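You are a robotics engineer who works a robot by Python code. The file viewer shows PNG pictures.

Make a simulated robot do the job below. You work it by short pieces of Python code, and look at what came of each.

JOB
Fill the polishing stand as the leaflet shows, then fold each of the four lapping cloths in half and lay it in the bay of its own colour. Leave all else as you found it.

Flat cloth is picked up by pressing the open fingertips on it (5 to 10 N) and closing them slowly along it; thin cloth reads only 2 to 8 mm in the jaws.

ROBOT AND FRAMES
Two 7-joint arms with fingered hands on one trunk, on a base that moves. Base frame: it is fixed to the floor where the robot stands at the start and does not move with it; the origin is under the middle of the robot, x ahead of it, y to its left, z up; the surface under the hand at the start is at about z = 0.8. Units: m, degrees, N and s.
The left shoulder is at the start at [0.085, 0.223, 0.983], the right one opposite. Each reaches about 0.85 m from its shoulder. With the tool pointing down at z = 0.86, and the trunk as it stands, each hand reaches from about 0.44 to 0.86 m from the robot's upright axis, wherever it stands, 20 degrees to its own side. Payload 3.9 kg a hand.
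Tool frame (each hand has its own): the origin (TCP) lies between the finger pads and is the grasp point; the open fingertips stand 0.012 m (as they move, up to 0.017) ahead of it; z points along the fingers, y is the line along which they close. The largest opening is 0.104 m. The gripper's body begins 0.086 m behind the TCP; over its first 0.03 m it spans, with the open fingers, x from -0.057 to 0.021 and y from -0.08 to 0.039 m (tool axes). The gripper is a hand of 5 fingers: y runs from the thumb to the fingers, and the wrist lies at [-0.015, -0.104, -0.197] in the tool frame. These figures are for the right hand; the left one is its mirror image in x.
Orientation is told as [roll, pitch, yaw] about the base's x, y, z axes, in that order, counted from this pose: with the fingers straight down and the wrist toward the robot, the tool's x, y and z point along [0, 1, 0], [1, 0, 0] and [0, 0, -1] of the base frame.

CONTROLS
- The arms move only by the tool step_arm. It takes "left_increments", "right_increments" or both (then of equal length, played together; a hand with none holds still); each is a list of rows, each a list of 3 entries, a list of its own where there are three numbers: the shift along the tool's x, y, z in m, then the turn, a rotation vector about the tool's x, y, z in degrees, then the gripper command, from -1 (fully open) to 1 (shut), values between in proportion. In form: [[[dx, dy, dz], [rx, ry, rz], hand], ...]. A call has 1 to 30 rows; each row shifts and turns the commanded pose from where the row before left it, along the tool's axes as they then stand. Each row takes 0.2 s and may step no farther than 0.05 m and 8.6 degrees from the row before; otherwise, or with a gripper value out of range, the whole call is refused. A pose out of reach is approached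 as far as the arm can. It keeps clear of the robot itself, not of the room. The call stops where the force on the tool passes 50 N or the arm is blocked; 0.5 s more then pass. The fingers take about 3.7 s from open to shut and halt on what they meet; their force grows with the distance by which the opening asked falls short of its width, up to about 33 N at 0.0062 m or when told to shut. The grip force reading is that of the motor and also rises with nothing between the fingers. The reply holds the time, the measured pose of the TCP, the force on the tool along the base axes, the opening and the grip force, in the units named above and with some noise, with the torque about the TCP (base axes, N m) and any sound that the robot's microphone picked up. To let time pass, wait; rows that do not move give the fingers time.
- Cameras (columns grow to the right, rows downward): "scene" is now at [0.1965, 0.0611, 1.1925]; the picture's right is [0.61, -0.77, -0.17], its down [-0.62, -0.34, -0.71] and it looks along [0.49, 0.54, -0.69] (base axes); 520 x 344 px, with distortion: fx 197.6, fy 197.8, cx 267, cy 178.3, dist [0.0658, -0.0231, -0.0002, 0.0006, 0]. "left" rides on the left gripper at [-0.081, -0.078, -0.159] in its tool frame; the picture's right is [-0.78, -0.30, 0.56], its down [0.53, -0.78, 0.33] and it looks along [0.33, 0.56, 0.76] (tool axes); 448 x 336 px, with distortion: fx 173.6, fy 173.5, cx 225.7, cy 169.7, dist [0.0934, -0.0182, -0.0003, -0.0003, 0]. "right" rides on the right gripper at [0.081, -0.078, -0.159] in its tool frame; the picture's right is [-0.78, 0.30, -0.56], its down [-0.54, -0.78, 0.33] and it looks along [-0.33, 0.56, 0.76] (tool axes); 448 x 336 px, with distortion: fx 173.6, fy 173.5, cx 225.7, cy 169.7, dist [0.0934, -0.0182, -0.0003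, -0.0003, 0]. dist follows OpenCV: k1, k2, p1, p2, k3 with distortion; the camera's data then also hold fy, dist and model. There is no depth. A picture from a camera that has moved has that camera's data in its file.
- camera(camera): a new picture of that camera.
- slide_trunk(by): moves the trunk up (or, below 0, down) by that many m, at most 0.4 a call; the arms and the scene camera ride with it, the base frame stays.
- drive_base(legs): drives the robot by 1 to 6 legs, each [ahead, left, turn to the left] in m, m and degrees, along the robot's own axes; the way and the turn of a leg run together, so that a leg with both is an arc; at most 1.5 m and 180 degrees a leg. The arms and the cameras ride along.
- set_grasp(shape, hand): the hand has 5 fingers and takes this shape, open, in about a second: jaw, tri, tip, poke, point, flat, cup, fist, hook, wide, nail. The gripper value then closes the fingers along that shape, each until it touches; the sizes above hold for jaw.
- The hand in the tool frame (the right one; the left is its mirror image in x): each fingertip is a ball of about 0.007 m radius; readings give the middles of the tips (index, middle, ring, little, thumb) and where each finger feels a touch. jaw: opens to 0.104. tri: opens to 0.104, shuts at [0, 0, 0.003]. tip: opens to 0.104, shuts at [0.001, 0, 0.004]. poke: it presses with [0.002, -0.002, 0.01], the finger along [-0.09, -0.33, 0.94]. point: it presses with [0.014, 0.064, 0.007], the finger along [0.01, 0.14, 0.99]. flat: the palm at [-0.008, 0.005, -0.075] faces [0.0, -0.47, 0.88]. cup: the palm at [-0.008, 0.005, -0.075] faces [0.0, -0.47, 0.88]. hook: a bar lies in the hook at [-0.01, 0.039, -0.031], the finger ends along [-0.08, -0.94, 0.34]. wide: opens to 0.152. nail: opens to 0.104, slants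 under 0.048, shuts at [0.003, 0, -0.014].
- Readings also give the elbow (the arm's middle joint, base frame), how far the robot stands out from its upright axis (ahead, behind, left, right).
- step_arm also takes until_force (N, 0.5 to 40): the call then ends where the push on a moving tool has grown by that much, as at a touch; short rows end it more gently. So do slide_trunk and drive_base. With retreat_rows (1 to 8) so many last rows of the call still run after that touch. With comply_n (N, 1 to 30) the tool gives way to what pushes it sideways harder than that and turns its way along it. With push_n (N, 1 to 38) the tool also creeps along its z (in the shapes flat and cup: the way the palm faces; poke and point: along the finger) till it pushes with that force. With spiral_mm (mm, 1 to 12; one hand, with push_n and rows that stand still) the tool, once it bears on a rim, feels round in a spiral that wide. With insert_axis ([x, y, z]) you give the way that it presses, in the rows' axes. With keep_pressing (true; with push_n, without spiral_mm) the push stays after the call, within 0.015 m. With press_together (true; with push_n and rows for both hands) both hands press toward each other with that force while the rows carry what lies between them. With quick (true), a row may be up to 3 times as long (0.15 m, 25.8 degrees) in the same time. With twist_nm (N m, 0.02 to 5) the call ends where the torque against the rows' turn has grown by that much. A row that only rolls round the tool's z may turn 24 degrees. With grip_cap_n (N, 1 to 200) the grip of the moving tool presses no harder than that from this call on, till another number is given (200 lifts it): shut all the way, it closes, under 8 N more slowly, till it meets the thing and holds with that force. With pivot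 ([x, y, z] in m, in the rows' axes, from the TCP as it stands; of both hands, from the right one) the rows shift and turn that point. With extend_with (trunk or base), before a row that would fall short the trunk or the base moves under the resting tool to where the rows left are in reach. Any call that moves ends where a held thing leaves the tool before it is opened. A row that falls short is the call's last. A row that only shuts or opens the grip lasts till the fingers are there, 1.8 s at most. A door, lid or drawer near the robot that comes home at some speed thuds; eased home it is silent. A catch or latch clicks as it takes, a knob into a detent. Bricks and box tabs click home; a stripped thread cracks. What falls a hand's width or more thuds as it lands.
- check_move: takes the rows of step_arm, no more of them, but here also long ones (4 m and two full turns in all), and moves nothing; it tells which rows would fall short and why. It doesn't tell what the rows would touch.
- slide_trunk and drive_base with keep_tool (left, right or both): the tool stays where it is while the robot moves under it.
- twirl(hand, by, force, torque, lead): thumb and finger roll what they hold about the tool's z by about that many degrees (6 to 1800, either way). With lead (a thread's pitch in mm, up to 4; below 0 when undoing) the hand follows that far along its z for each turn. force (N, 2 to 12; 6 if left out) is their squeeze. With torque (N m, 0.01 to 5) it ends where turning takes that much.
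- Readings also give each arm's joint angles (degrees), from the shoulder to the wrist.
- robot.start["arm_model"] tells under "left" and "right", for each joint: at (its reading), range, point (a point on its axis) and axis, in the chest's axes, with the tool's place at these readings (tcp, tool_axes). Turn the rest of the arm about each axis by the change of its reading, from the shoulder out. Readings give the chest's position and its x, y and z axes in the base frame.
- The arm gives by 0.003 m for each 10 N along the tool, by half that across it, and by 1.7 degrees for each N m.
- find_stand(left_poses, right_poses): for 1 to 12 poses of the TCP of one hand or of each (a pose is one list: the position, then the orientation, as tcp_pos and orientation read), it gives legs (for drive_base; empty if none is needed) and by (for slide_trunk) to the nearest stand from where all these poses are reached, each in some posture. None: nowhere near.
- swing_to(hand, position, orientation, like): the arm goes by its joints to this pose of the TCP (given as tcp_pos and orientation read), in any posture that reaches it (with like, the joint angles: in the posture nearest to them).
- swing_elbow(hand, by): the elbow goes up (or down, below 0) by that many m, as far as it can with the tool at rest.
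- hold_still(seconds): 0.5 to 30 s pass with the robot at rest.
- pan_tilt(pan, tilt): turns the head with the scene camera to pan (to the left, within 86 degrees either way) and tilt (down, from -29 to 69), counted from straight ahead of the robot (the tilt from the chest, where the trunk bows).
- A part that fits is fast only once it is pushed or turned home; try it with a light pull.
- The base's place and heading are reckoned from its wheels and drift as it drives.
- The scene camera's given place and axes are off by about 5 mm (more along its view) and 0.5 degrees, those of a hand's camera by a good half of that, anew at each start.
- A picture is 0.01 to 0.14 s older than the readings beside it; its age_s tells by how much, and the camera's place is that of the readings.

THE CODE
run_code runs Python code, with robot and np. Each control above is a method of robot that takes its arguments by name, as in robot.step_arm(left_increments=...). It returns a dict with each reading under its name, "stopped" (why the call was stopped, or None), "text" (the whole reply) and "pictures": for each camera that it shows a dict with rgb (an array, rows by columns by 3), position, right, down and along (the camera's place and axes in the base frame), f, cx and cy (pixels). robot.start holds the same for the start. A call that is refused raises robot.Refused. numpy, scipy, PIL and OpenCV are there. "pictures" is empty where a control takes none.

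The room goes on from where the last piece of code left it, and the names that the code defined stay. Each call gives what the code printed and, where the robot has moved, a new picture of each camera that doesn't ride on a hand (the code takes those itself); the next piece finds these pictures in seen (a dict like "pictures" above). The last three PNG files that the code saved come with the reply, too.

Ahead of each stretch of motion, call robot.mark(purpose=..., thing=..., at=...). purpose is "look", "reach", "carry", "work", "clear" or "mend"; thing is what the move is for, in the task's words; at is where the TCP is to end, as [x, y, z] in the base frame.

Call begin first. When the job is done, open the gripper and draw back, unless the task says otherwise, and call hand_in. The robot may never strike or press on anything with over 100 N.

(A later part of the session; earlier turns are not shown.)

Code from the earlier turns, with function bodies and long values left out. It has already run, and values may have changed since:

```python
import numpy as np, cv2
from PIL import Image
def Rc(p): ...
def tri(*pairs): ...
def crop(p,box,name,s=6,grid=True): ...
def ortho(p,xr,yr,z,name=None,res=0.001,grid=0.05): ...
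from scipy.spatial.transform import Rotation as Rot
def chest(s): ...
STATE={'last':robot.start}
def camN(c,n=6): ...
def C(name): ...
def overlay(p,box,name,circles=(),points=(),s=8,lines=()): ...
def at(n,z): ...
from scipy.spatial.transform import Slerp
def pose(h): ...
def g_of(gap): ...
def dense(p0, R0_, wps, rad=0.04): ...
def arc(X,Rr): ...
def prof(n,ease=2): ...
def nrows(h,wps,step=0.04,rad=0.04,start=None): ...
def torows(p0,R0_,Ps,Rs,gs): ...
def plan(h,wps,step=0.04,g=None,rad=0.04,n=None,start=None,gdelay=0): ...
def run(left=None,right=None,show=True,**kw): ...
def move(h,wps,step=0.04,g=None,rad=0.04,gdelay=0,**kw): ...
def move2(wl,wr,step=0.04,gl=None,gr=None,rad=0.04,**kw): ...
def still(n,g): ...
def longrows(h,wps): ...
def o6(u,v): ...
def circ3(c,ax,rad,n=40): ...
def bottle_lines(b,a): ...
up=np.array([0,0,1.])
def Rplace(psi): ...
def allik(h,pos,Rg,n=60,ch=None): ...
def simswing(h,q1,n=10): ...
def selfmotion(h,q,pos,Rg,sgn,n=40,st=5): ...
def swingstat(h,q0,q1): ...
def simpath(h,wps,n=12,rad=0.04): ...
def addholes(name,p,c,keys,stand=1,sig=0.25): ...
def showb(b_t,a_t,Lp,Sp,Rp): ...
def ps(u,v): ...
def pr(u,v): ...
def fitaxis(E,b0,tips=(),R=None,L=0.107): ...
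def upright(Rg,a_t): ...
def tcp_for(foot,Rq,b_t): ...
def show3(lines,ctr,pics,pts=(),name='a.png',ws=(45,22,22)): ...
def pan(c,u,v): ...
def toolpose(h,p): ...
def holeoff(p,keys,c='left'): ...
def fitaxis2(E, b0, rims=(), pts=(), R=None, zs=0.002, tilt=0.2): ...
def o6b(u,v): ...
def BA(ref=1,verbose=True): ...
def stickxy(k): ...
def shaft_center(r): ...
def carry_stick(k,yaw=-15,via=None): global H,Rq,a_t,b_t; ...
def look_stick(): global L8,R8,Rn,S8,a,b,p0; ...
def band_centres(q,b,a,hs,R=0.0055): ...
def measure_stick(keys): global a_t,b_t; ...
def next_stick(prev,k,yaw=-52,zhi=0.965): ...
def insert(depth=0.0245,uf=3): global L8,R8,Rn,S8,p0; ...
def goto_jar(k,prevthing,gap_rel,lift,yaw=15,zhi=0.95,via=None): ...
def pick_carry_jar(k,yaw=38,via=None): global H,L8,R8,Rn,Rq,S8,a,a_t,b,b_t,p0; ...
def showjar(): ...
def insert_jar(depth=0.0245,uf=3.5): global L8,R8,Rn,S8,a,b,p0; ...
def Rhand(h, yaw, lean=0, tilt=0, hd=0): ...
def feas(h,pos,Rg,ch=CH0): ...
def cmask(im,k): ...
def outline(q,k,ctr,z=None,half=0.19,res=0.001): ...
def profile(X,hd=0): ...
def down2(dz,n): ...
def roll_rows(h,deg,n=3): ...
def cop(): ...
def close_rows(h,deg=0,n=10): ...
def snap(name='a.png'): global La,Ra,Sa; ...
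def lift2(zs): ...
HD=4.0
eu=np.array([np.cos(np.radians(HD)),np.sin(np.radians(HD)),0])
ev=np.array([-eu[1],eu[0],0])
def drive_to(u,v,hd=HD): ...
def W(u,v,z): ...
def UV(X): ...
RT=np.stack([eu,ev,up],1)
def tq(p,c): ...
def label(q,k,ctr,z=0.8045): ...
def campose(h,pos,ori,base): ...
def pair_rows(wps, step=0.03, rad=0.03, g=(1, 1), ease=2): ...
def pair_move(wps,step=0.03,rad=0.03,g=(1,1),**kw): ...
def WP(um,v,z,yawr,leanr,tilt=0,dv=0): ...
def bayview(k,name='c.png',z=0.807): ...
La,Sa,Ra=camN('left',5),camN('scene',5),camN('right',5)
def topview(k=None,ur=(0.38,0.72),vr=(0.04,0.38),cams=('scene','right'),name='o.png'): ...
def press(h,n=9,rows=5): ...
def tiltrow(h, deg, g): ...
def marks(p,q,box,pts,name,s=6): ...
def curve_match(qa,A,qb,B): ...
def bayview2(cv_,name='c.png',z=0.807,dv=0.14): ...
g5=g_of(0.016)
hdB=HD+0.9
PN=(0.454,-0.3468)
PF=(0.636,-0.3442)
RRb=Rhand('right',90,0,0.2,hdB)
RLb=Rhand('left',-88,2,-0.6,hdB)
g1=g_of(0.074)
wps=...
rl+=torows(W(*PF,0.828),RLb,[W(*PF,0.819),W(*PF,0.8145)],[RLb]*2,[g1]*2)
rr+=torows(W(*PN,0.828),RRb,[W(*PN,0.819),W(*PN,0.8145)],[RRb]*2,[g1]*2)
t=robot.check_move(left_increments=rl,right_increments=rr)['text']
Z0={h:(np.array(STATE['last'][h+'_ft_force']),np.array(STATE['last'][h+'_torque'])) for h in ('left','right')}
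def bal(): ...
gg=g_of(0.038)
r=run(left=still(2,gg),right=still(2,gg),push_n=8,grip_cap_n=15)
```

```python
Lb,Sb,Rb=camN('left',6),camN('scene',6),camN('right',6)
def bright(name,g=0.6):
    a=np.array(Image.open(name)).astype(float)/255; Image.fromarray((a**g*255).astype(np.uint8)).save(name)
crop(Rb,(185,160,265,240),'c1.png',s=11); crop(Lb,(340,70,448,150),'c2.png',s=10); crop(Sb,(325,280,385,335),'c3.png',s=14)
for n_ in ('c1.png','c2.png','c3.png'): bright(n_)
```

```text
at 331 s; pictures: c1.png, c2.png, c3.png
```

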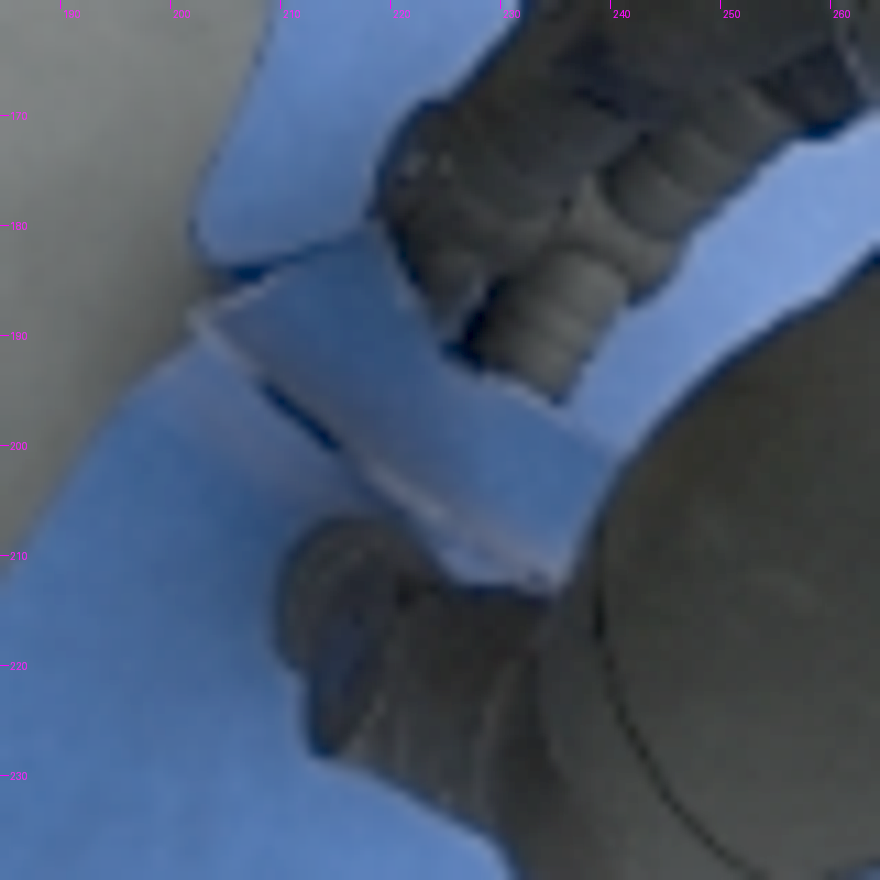

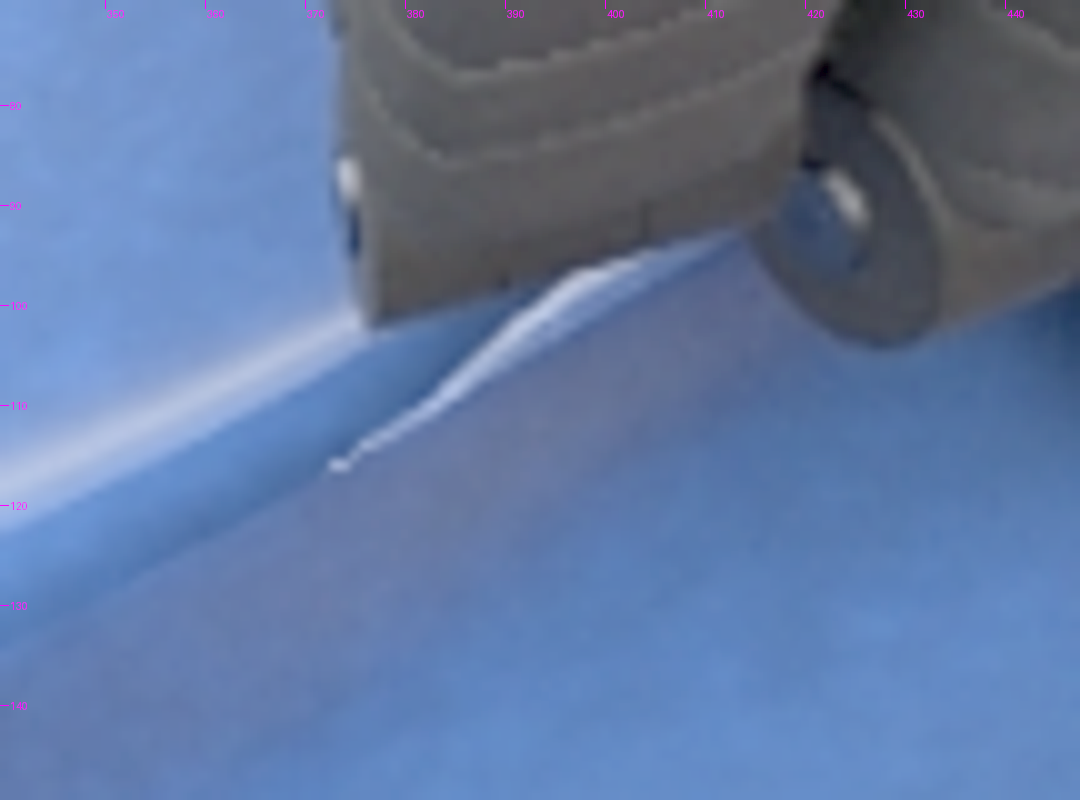

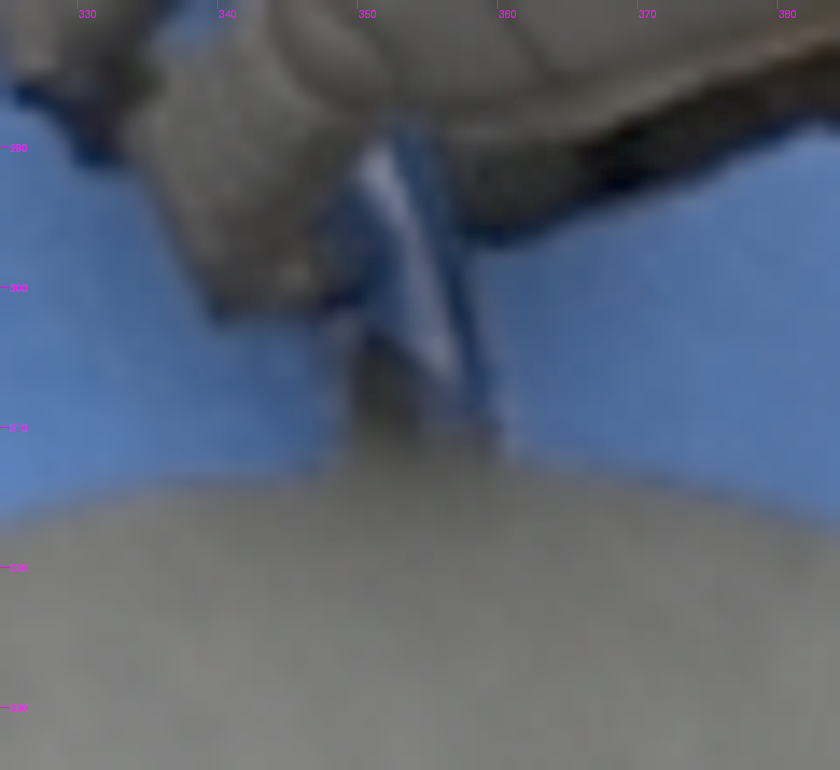

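```python
pl,Rl=pose('left'); p0,Rn=pose('right')
rl=torows(pl,Rl,[np.r_[pl[:2],0.8145],np.r_[pl[:2],0.8155]],[Rl]*2,[gg,1.0])+still(2,1.0)
rr=torows(p0,Rn,[np.r_[p0[:2],0.8145],np.r_[p0[:2],0.8165]],[Rn]*2,[gg,1.0])+still(2,1.0)
rl[0][2]=rr[0][2]=g_of(0.02)
r=run(left=rl,right=rr,grip_cap_n=15); print(r['left_fingertips'],r['right_fingertips'])
snap()
```

```text
stopped: None t 331.9
  left [ 0.6579 -0.299   0.8134] [2.3, -0.7, -83.2] F [-0.1, -0.3, 1.7] gap 0.0085 gf 14.6 q [105.   4. -85.  77.  97. -58. -18.]
  right [ 0.477  -0.3141  0.8146] [-0.2, -0.3, 94.8] F [0.9, 0.5, 1.1] gap 0.0068 gf 15.1 q [ 90.  71. -67. 136. 110. -66. -29.]
  | left joints allow a turn about the tool's z of: [60.0, -120.0]
  | right joints allow a turn about the tool's z of: [20.0, -190.0]
[[-0.0076, 0.0093, 0.0034], [0.0089, 0.0066, 0.0032], [0.0239, -0.0042, -0.065], [0.0371, -0.0061, -0.0714], [-0.0023, -0.0058, 0.0011]] [[0.0089, 0.0061, 0.003], [-0.0092, 0.0066, 0.0015], [-0.0247, -0.0051, -0.0658], [-0.0374, -0.0056, -0.0709], [0.0014, -0.0082, 0.0009]]
at 333 s; pictures: scene, a.png
```

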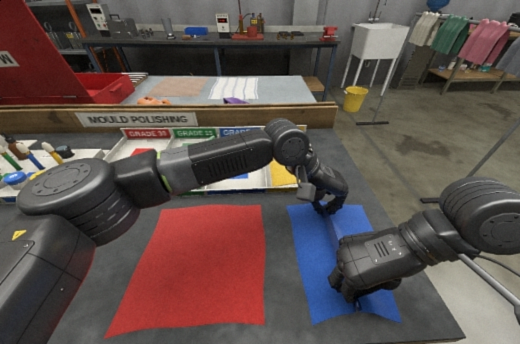

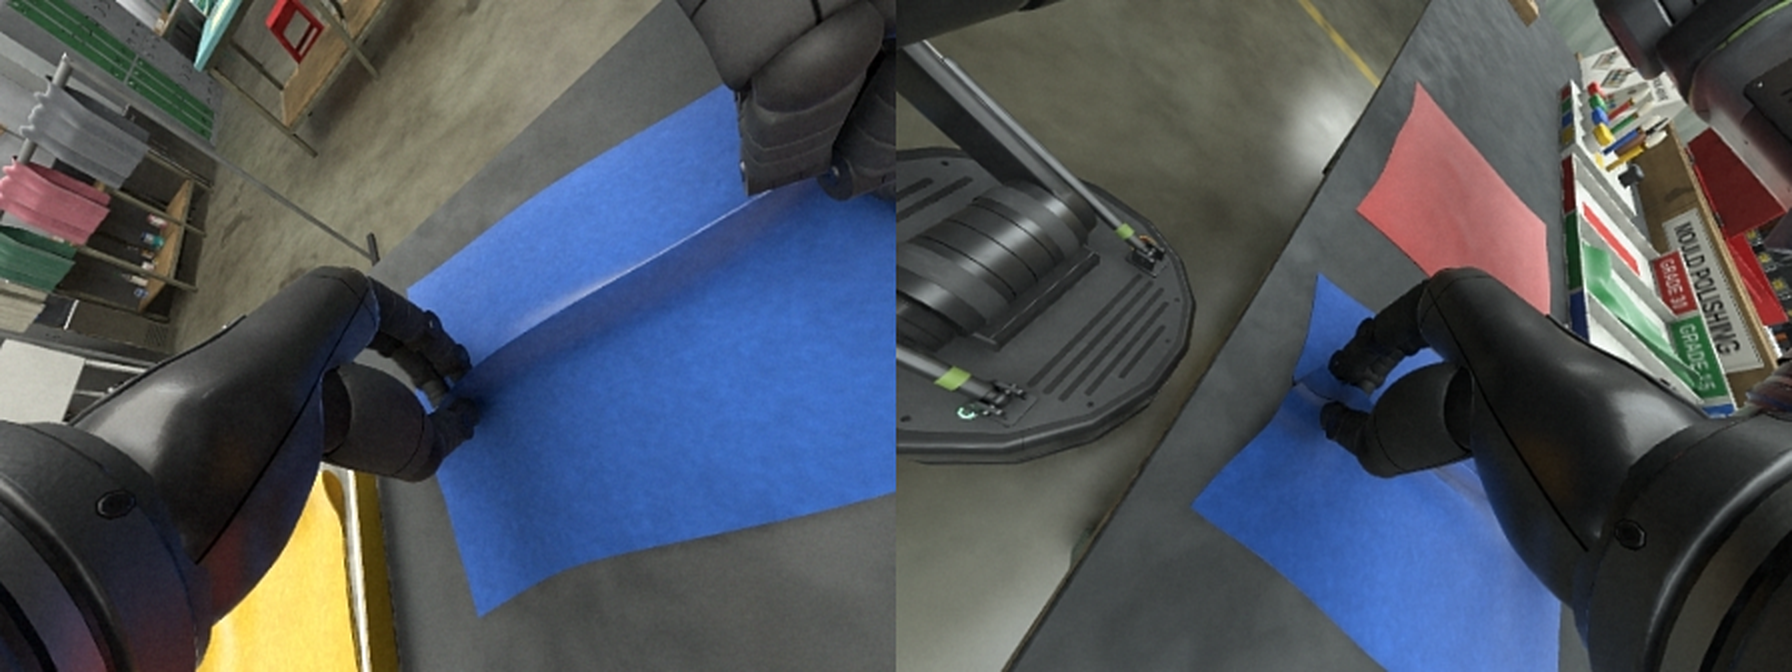

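```python
robot.mark(purpose='carry',thing='blue lapping cloth',at=W(*PN,0.975).round(3).tolist())
pl,Rl=pose('left'); p0,Rn=pose('right')
zs=[0.819,0.828,0.843,0.865,0.892,0.92,0.945,0.964,0.975]
r=run(left=torows(pl,Rl,[np.r_[pl[:2],z] for z in zs],[Rl]*9,[1.0]*9),right=torows(p0,Rn,[np.r_[p0[:2],z] for z in zs],[Rn]*9,[1.0]*9))
SEP=float(np.linalg.norm((pose('left')[0]-pose('right')[0])[:2])); print(SEP,r['left_fingertips'],r['right_fingertips'])
snap(); crop(Sa,(280,130,470,330),'c2.png',s=5); bright('c2.png',0.7)
```

```text
stopped: None t 334.9
  left [ 0.6585 -0.299   0.9748] [2.2, -0.7, -83.2] F [-0.5, 0.3, -0.4] gap 0.0061 gf 14.5 q [119.   0. -75.  66. 107. -73. -19.]
  right [ 0.4774 -0.3141  0.9746] [-0.1, -0.3, 94.8] F [0.8, 0.2, 0.1] gap 0.0032 gf 15.0 q [111.  62. -56. 124. 129. -85. -18.]
  | left joints allow a turn about the tool's z of: [40.0, -100.0]
  | right joints allow a turn about the tool's z of: [190.0, -150.0]
0.181728423753688 [[-0.0095, 0.0089, 0.0045], [0.0086, 0.0061, 0.0031], [0.0239, -0.0042, -0.065], [0.0371, -0.0061, -0.0714], [-0.0022, -0.0069, 0.0001]] [[0.0094, 0.0049, 0.0042], [-0.0089, 0.0065, 0.0029], [-0.0247, -0.0051, -0.0658], [-0.0374, -0.0056, -0.0709], [0.0014, -0.0091, 0.0024]]
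at 338 s; pictures: scene, a.png, c2.png
```

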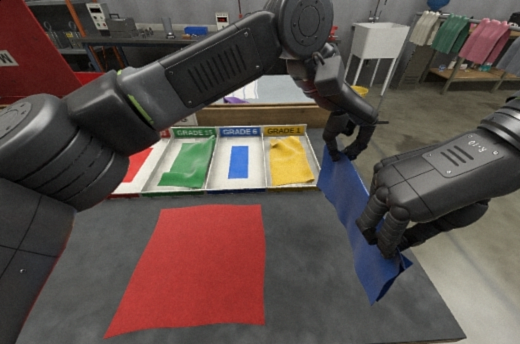

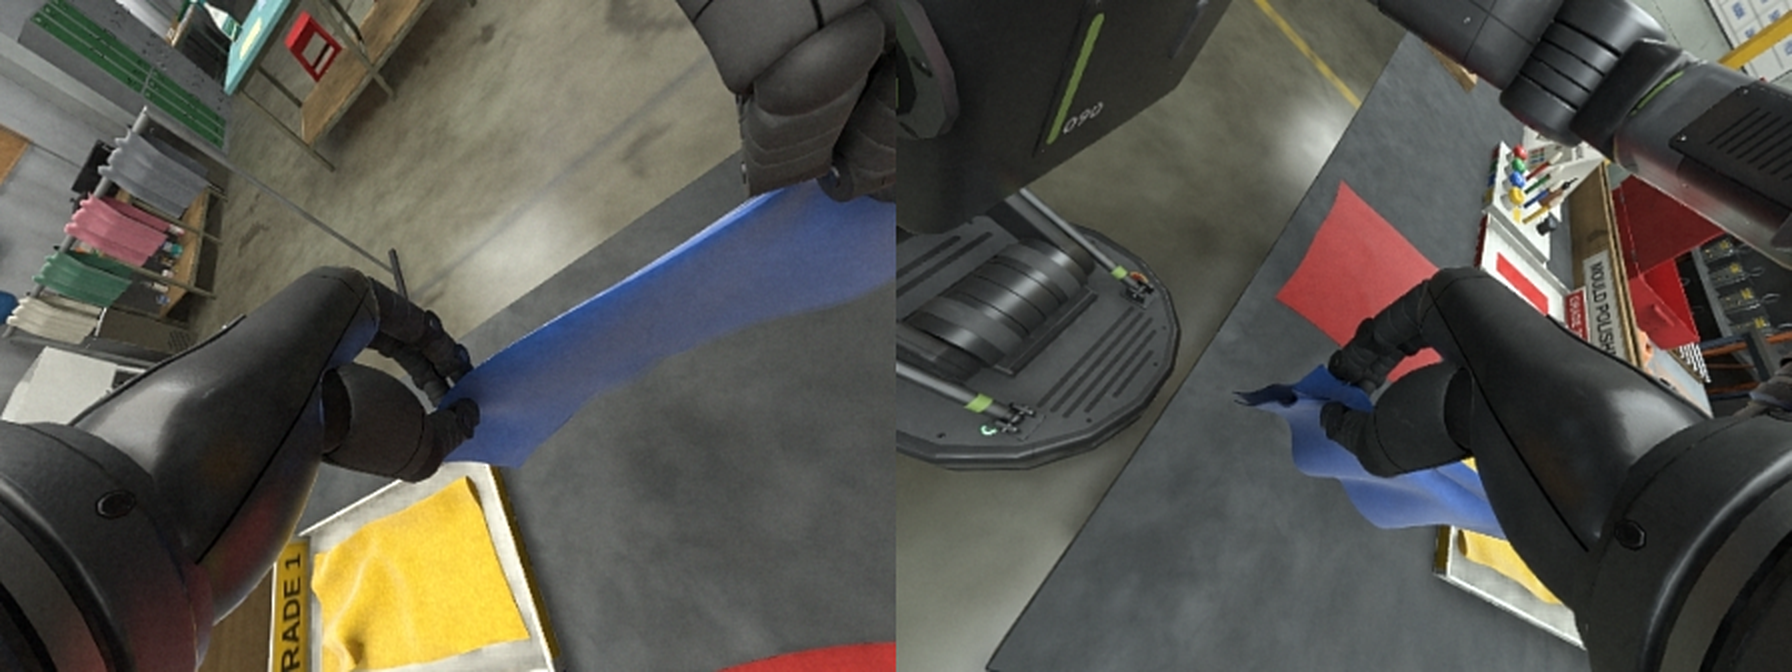

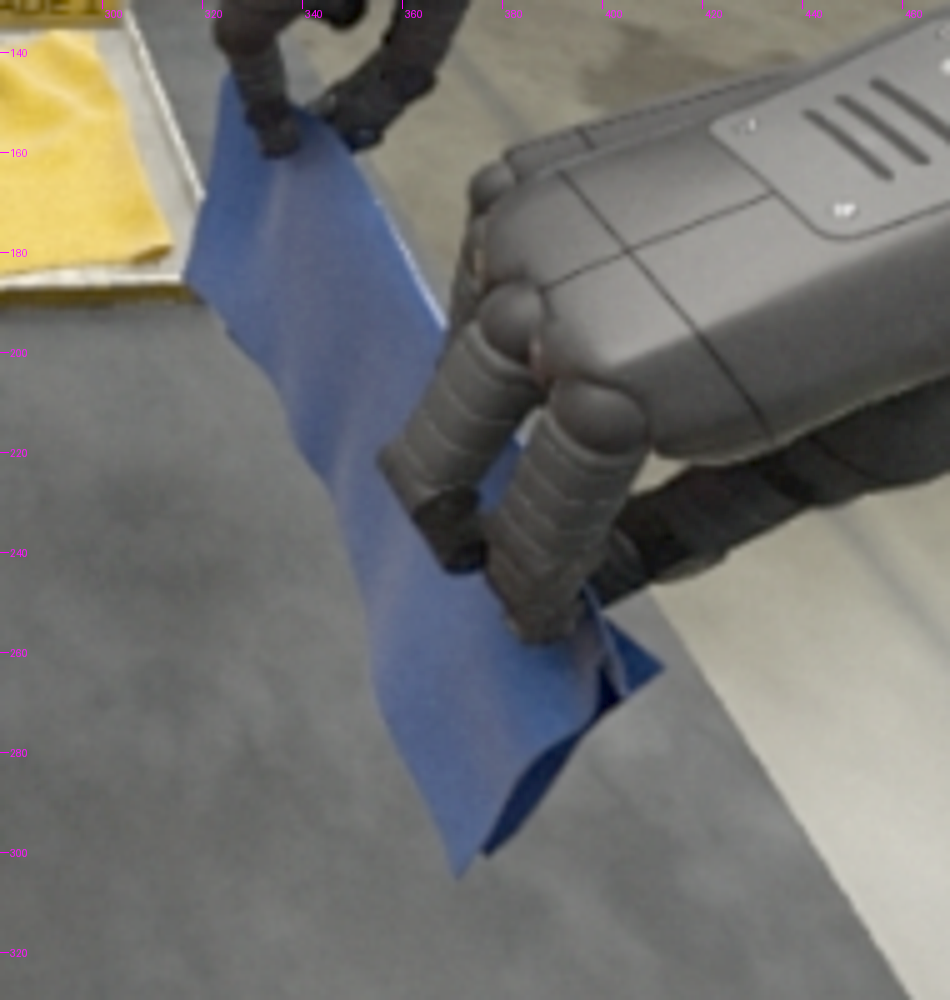

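```python
Lb,Sb,Rb=camN('left',6),camN('scene',6),camN('right',6); ql,qs,qr=tq(Lb,'left'),tq(Sb,'scene'),tq(Rb,'right')
crop(Rb,(160,165,260,255),'c1.png',s=10); crop(Sb,(360,235,425,310),'c3.png',s=13); crop(Lb,(195,160,295,245),'c2.png',s=10)
for n_ in ('c1.png','c2.png','c3.png'): bright(n_,0.55)
print(UV(pose('left')[0]),UV(pose('right')[0]))
```

```text
[ 0.63603874 -0.34420629  0.9748    ] [ 0.45432657 -0.34663661  0.9746    ]
at 338 s; pictures: c1.png, c2.png, c3.png
```

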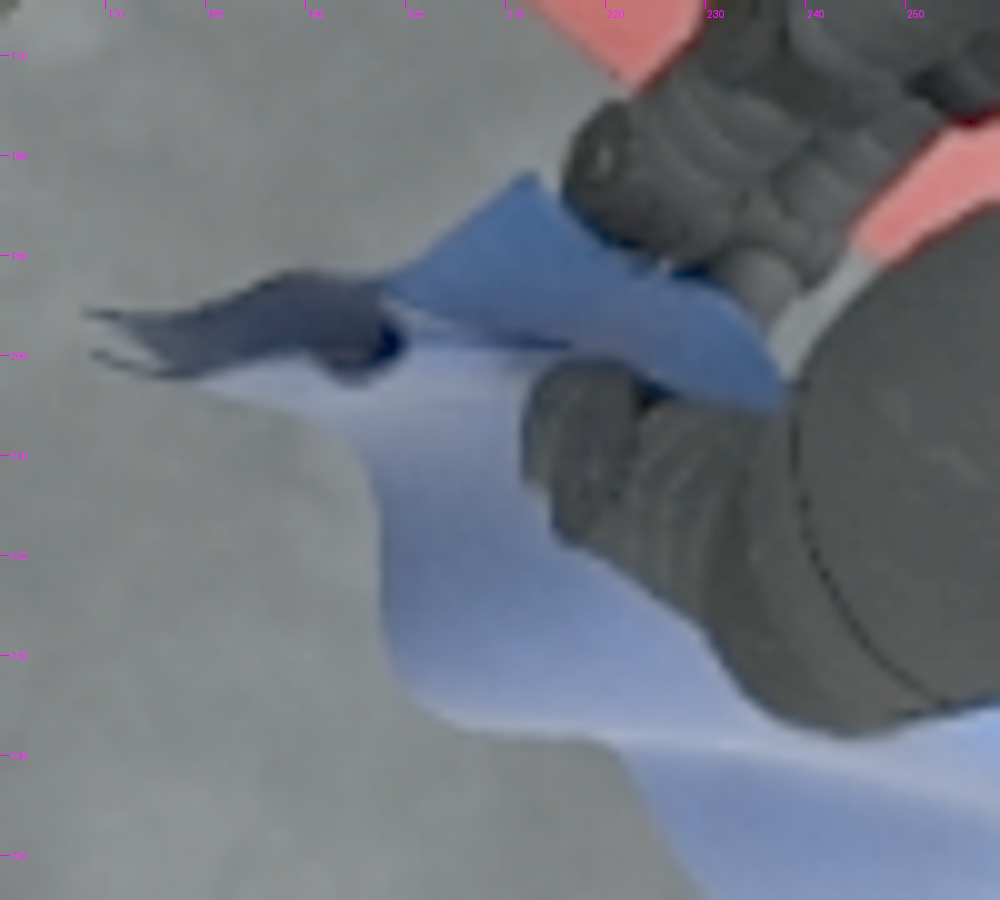

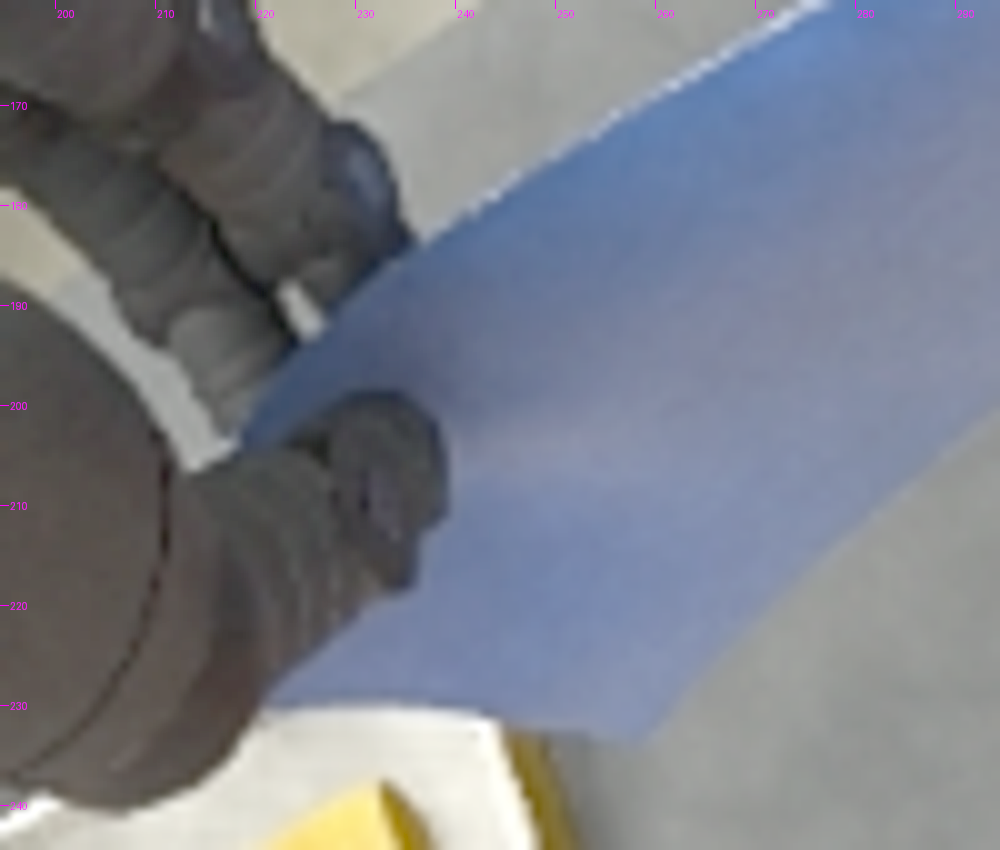

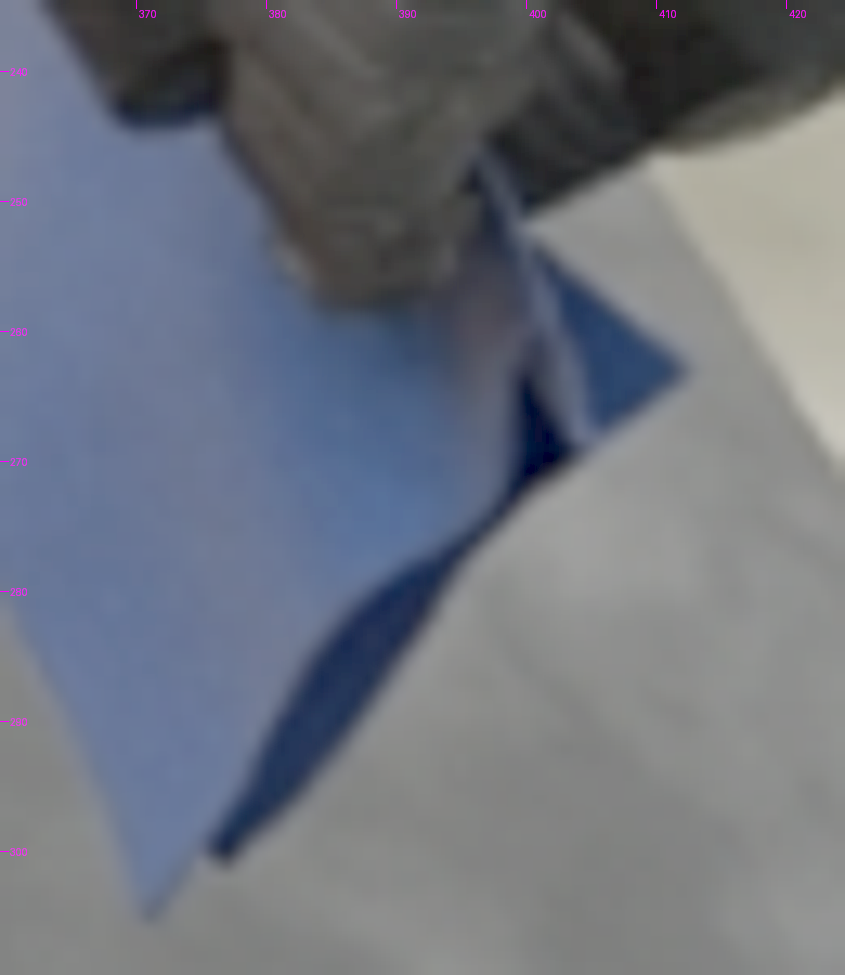

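```python
print('L near corner',tri((qs,(371,305)),(qr,(168,196))),'R near',tri((qs,(376.5,300.5)),(qr,(168.5,200))))
print('crest near end',tri((qs,(412,263)),(qr,(212.5,182))))
print('L far corner',tri((qs,(316.5,186)),(ql,(259,234))))
bv=-0.127
robot.mark(purpose='carry',thing='blue lapping cloth',at=W(0.768,bv+0.028,0.825).round(3).tolist())
r=drive_to(0.225,-0.215)
snap(); qs=tq(Sa,'scene')
print('b',label(qs,'b',(0.854,-0.13)))
ortho(qs,(0.66,1.06),(-0.42,0.15),0.819,'o.png',res=0.0006,grid=0.05)
print(UV(pose('left')[0]),UV(pose('right')[0]))
```

```text
L near corner (array([ 0.41625635, -0.34008914,  0.87860803]), [0.0, 0.0]) R near (array([ 0.41909201, -0.34696372,  0.88522861]), [0.0005, 0.0005])
crest near end (array([ 0.4260766 , -0.34689267,  0.99162797]), [0.0029, 0.0029])
L far corner (array([ 0.66083648, -0.32398543,  0.8709891 ]), [0.0003, 0.0003])
leg [ 0.108 -0.034  0.3  ]
stopped None dt 4.5 u,v 0.221 -0.217 4.7 gaps 0.0061 0.0
b (array([ 0.8576, -0.1225]), np.float64(1.0), np.int64(10003))
[ 0.74447541 -0.37183776  0.9747    ] [ 0.56251002 -0.37645574  0.9746    ]
at 342 s; pictures: scene, a.png, o.png
```

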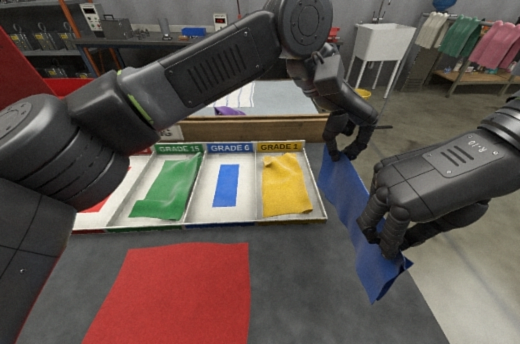

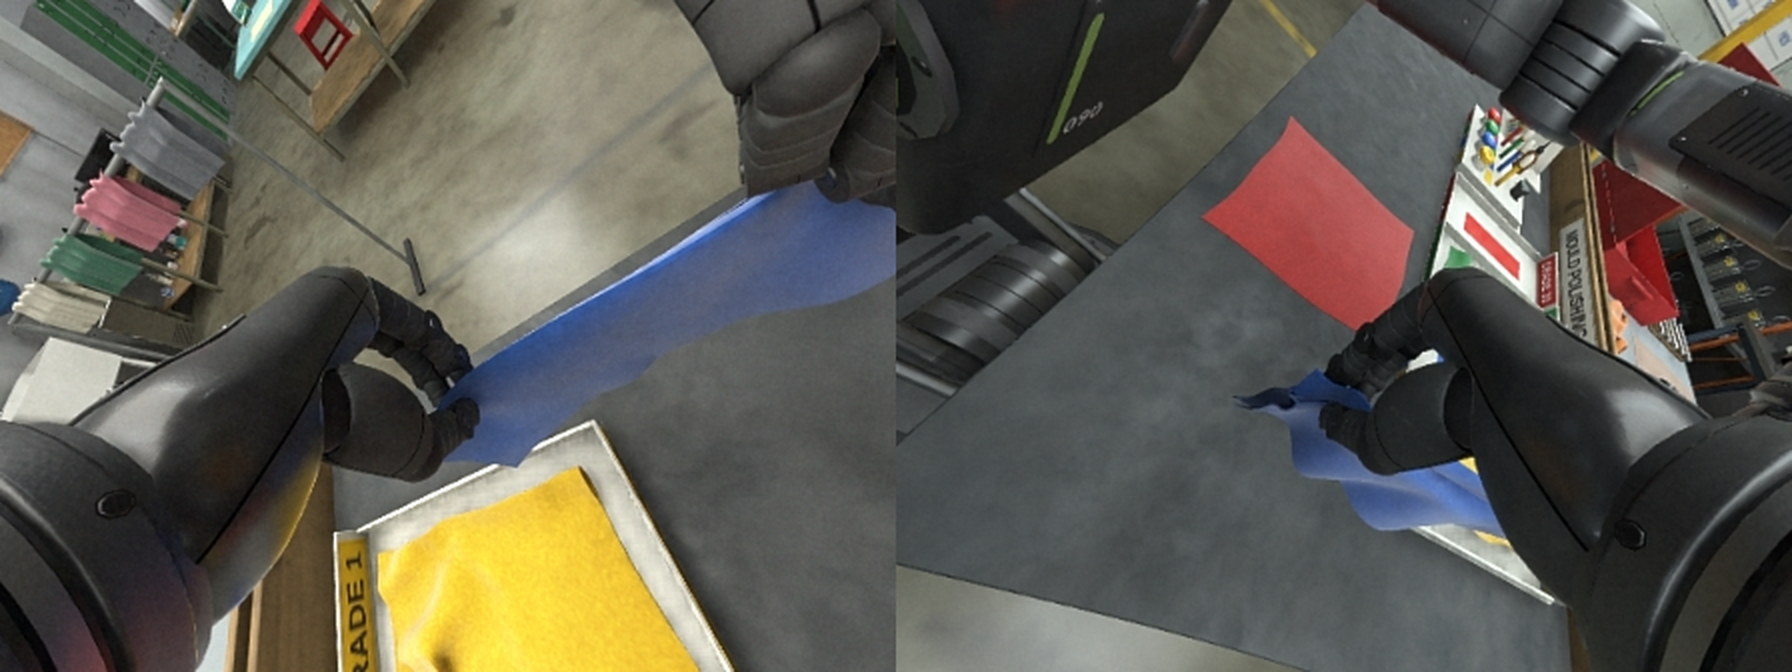

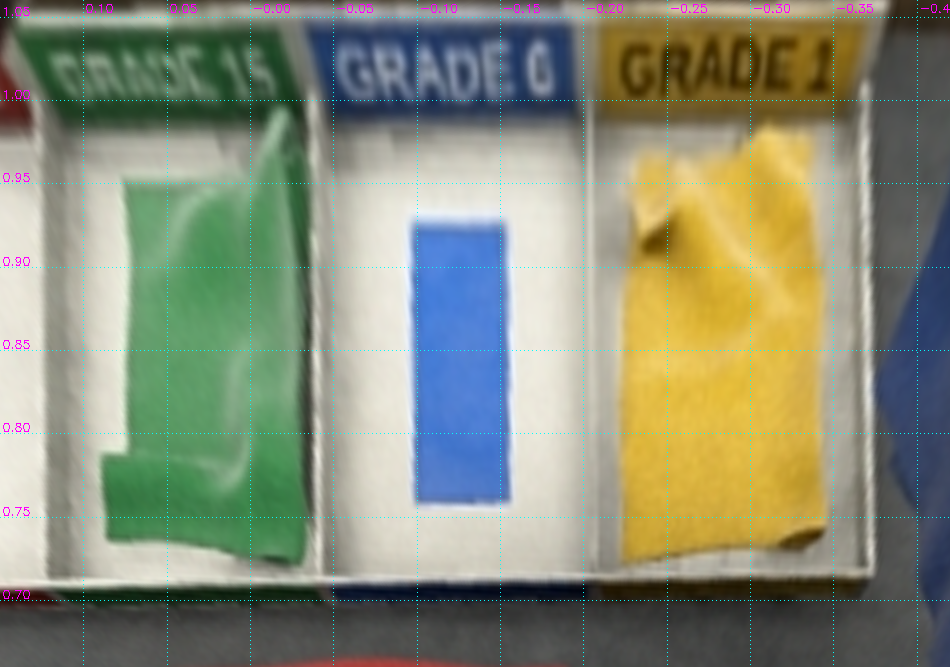

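```python
bv=-0.124; um=0.860; hdT=HD+0.7
def WPm(um,v,z,yawl,leanl,tilt=0):
    dv=SEP/2*np.tan(np.radians(hdT-HD))
    return (W(um+SEP/2,v+dv,z),Rhand('left',-yawl,leanl,-tilt,hdT),W(um-SEP/2,v-dv,z),Rhand('right',90,0,-tilt,hdT))
wps=[WPm(0.79,bv-0.225,0.972,84,8),WPm(um,bv-0.175,0.95,80,13),WPm(um,bv-0.115,0.904,80,12),WPm(um,bv-0.06,0.872,82,10,4),WPm(um,bv-0.022,0.845,84,8,12)]
fin=[WPm(um,bv+0.001,0.828,84,8,18),WPm(um,bv+0.025,0.8245,84,8,20)]
for w in wps+fin:
    print([ (np.round(q).astype(int).tolist(),round(e,4)) for q,e in (feas('left',w[0],w[1],ch=chest(STATE['last'])),feas('right',w[2],w[3],ch=chest(STATE['last'])))])
rl,rr=pair_rows(wps+fin,0.024,0.02,(1,1)); print(len(rl),robot.check_move(left_increments=rl,right_increments=rr)['text'])
```

```text
[([122, -20, -77, 8, 112, -79, -56], np.float64(0.0003)), ([121, 48, -78, 97, 125, -82, -34], np.float64(0.0))]
[([120, -19, -84, 5, 118, -73, -67], np.float64(0.012)), ([117, 35, -80, 81, 122, -80, -40], np.float64(0.0001))]
[([113, -3, -79, 22, 110, -71, -61], np.float64(0.0002)), ([113, 28, -82, 83, 117, -73, -36], np.float64(0.0))]
[([109, 7, -78, 30, 114, -71, -65], np.float64(0.0001)), ([112, 19, -84, 79, 112, -71, -31], np.float64(0.0001))]
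[([104, 11, -75, 27, 122, -73, -75], np.float64(0.0001)), ([112, 9, -88, 71, 107, -73, -28], np.float64(0.0))]
[([101, 15, -73, 27, 127, -73, -81], np.float64(0.0001)), ([112, 1, -90, 64, 105, -76, -28], np.float64(0.0002))]
[([100, 16, -72, 24, 129, -75, -84], np.float64(0.0002)), ([113, -5, -91, 58, 105, -78, -28], np.float64(0.0))]
22 left hand would fall short: row 8, 9, 10 (row 8: the arm is stretched; short by 0.019 m and 1.0 degrees; another posture of the arm reaches the last pose; with extend_with the robot looks for a place from which the rows are in reach)
left fingertips at the last pose, as now bent (base frame): [[0.949, -0.041, 0.823], [0.966, -0.035, 0.825], [0.968, 0.001, 0.886], [0.979, 0.006, 0.892], [0.953, -0.025, 0.821]]
right fingertips at the last pose, as now bent (base frame): [[0.765, -0.045, 0.819], [0.783, -0.042, 0.819], [0.798, -0.027, 0.887], [0.809, -0.024, 0.892], [0.774, -0.056, 0.824]]
at 342 s; pictures: scene
```

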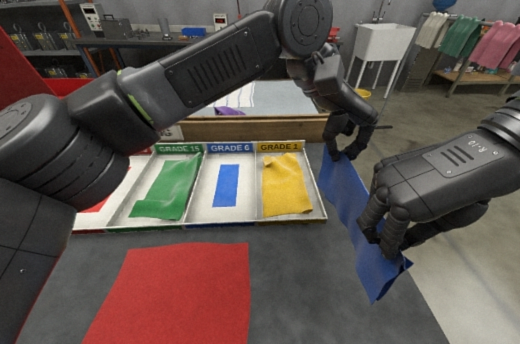

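```python
um=0.858
wps=[WPm(0.755,bv-0.215,0.972,84,7),WPm(0.832,bv-0.16,0.948,80,13),WPm(um-0.002,bv-0.113,0.904,80,13),WPm(um,bv-0.06,0.872,82,11,4),WPm(um,bv-0.022,0.845,84,9,12)]
fin=[WPm(um,bv+0.001,0.828,84,9,18),WPm(um,bv+0.025,0.825,84,9,20)]
r=pair_move(wps+fin,step=0.022,rad=0.02)
snap(); bayview2(bv); bright('c.png',0.75)
```

```text
stopped: None t 347.2
  left [ 0.9535 -0.0307  0.8253] [7.1, -20.8, -79.2] F [1.4, 0.0, -0.6] gap 0.0061 gf 14.8 q [ 98.  19. -67.  33. 123. -73. -80.]
  right [ 0.7726 -0.0459  0.8242] [0.1, 19.9, 94.8] F [0.7, 0.0, 0.1] gap 0.0 gf 15.5 q [109.  -4. -83.  60.  98. -82. -26.]
  | left joints allow a turn about the tool's z of: [0.0, -50.0]
  | right joints allow a turn about the tool's z of: [110.0, -30.0]
at 347 s; pictures: scene, a.png, t.png, c.png
```

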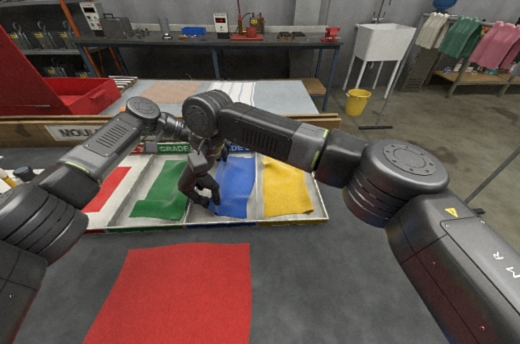

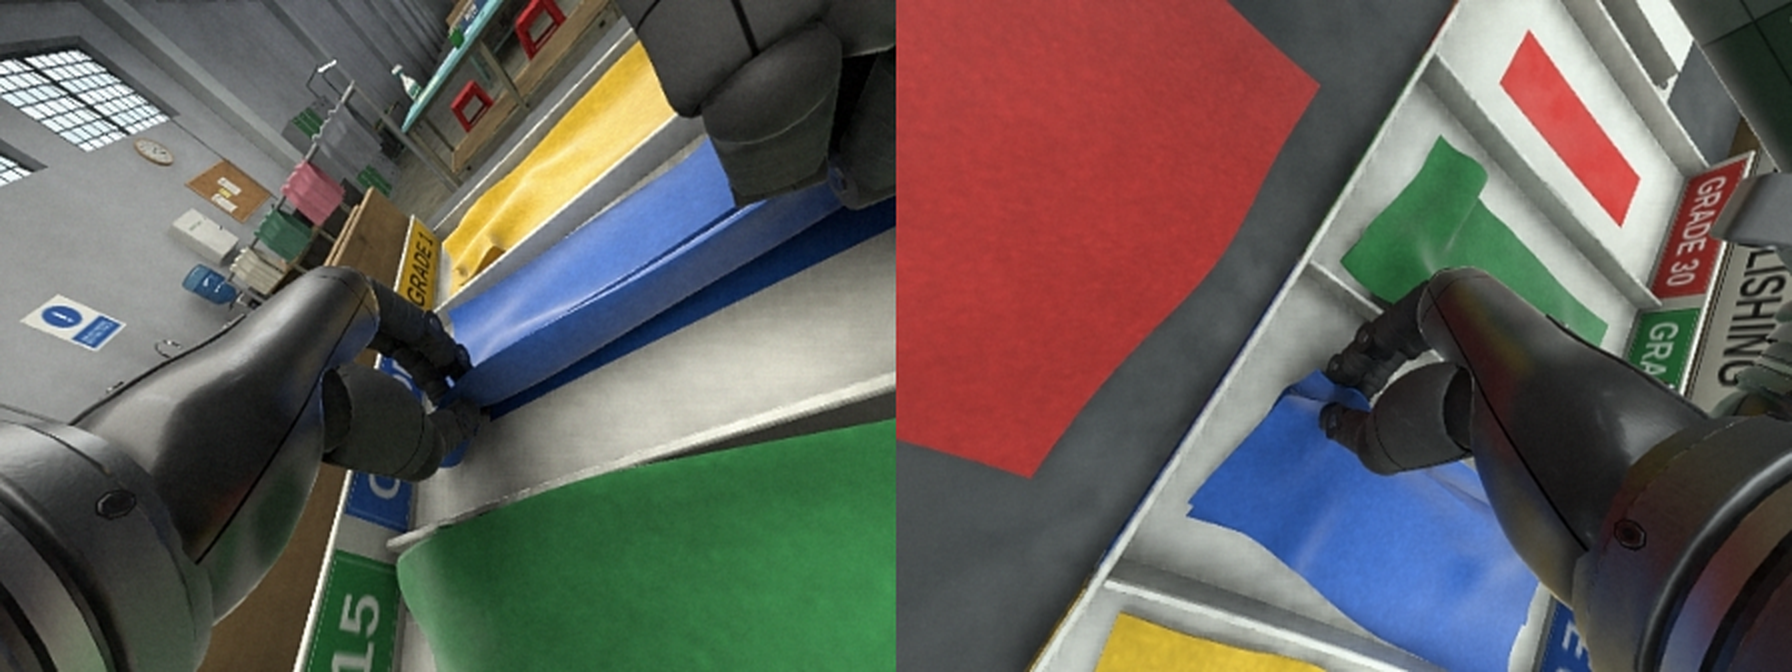

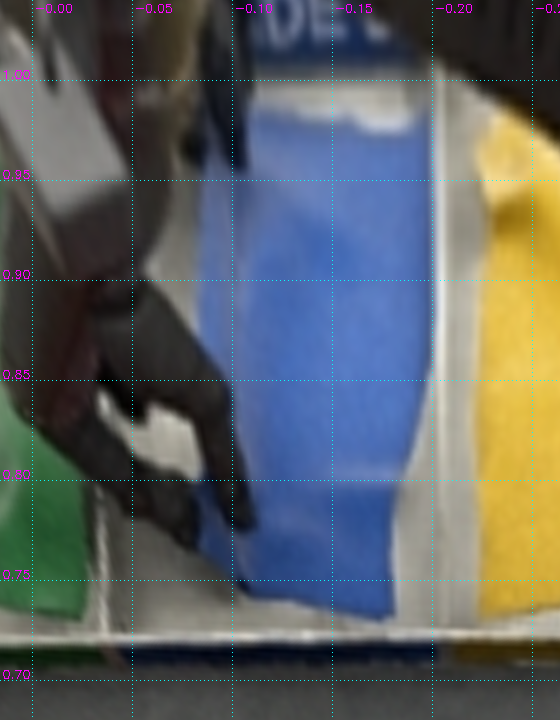

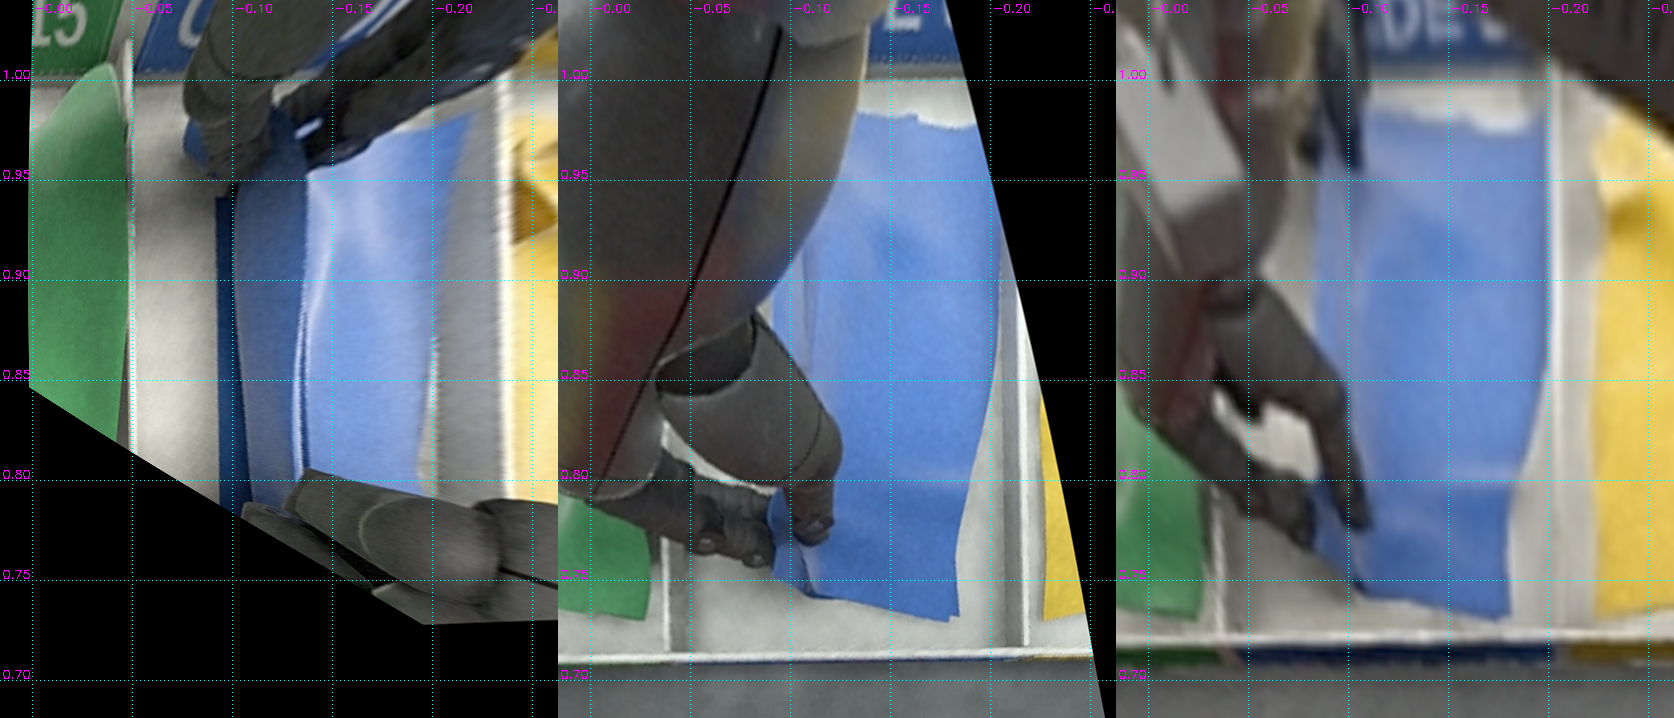

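```python
pl,Rl=pose('left'); p0,Rn=pose('right'); Rl2=Rhand('left',-84,9,-17,hdT)
rl=torows(pl,Rl,[pl+ev*0.006-up*0.001,pl+ev*0.013-up*0.0015],[Rl2]*2,[1.0]*2)
rr=torows(p0,Rn,[p0+ev*0.002,p0+ev*0.004],[Rn]*2,[1.0]*2)
r=run(left=rl,right=rr)
robot.mark(purpose='clear',thing='blue lapping cloth',at=W(um-SEP/2,bv+0.045,0.90).round(3).tolist())
o={}
for h in ('left','right'):
    p0,Rn=pose(h); R2=Rhand('left',-85,8,-8,hdT) if h=='left' else Rhand('right',90,0,-8,hdT)
    Rs=Slerp([0,1],Rot.from_matrix([Rn,R2]))([0,0,0.15,0.45,0.8,1]).as_matrix()
    o[h]=still(1,g5)+torows(p0,Rn,[p0+ev*a+up*b-eu*c_ for a,b,c_ in ((0.005,0.004,0),(0.012,0.012,0),(0.018,0.025,0),(0.02,0.046,0.002),(0.018,0.066,0.006),(0.016,0.077,0.01))],Rs,[g5]*6)
print(robot.check_move(left_increments=o['left'],right_increments=o['right'])['text'].split('\n')[0])
r=run(**o)
snap(); bayview2(bv); bright('c.png',0.75)
```

```text
stopped: None t 348.0
  left [ 0.9528 -0.0182  0.8235] [6.9, -17.9, -79.0] F [0.6, -0.2, -0.7] gap 0.0061 gf 15.3 q [ 99.  19. -68.  31. 122. -74. -80.]
  right [ 0.7721 -0.0423  0.8245] [0.1, 19.9, 94.8] F [1.2, 0.0, 0.2] gap 0.0 gf 15.9 q [109.  -4. -83.  60.  98. -82. -26.]
  | left joints allow a turn about the tool's z of: [0.0, -90.0]
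  | right joints allow a turn about the tool's z of: [110.0, -30.0]
every row is in reach
stopped: None t 350.7
  left [ 0.942  -0.0022  0.9008] [7.1, -8.7, -80.2] F [0.9, 0.4, -0.6] gap 0.0175 gf 0.0 q [110.  18. -71.  30. 116. -83. -74.]
  right [ 0.7607 -0.0261  0.9019] [0.0, 8.1, 94.8] F [0.5, 0.0, 0.3] gap 0.016 gf 0.0 q [115.   0. -81.  64. 107. -76. -25.]
  | left joints allow a turn about the tool's z of: [0.0, -100.0]
  | right joints allow a turn about the tool's z of: [110.0, -40.0]
at 351 s; pictures: scene, a.png, t.png, c.png
```

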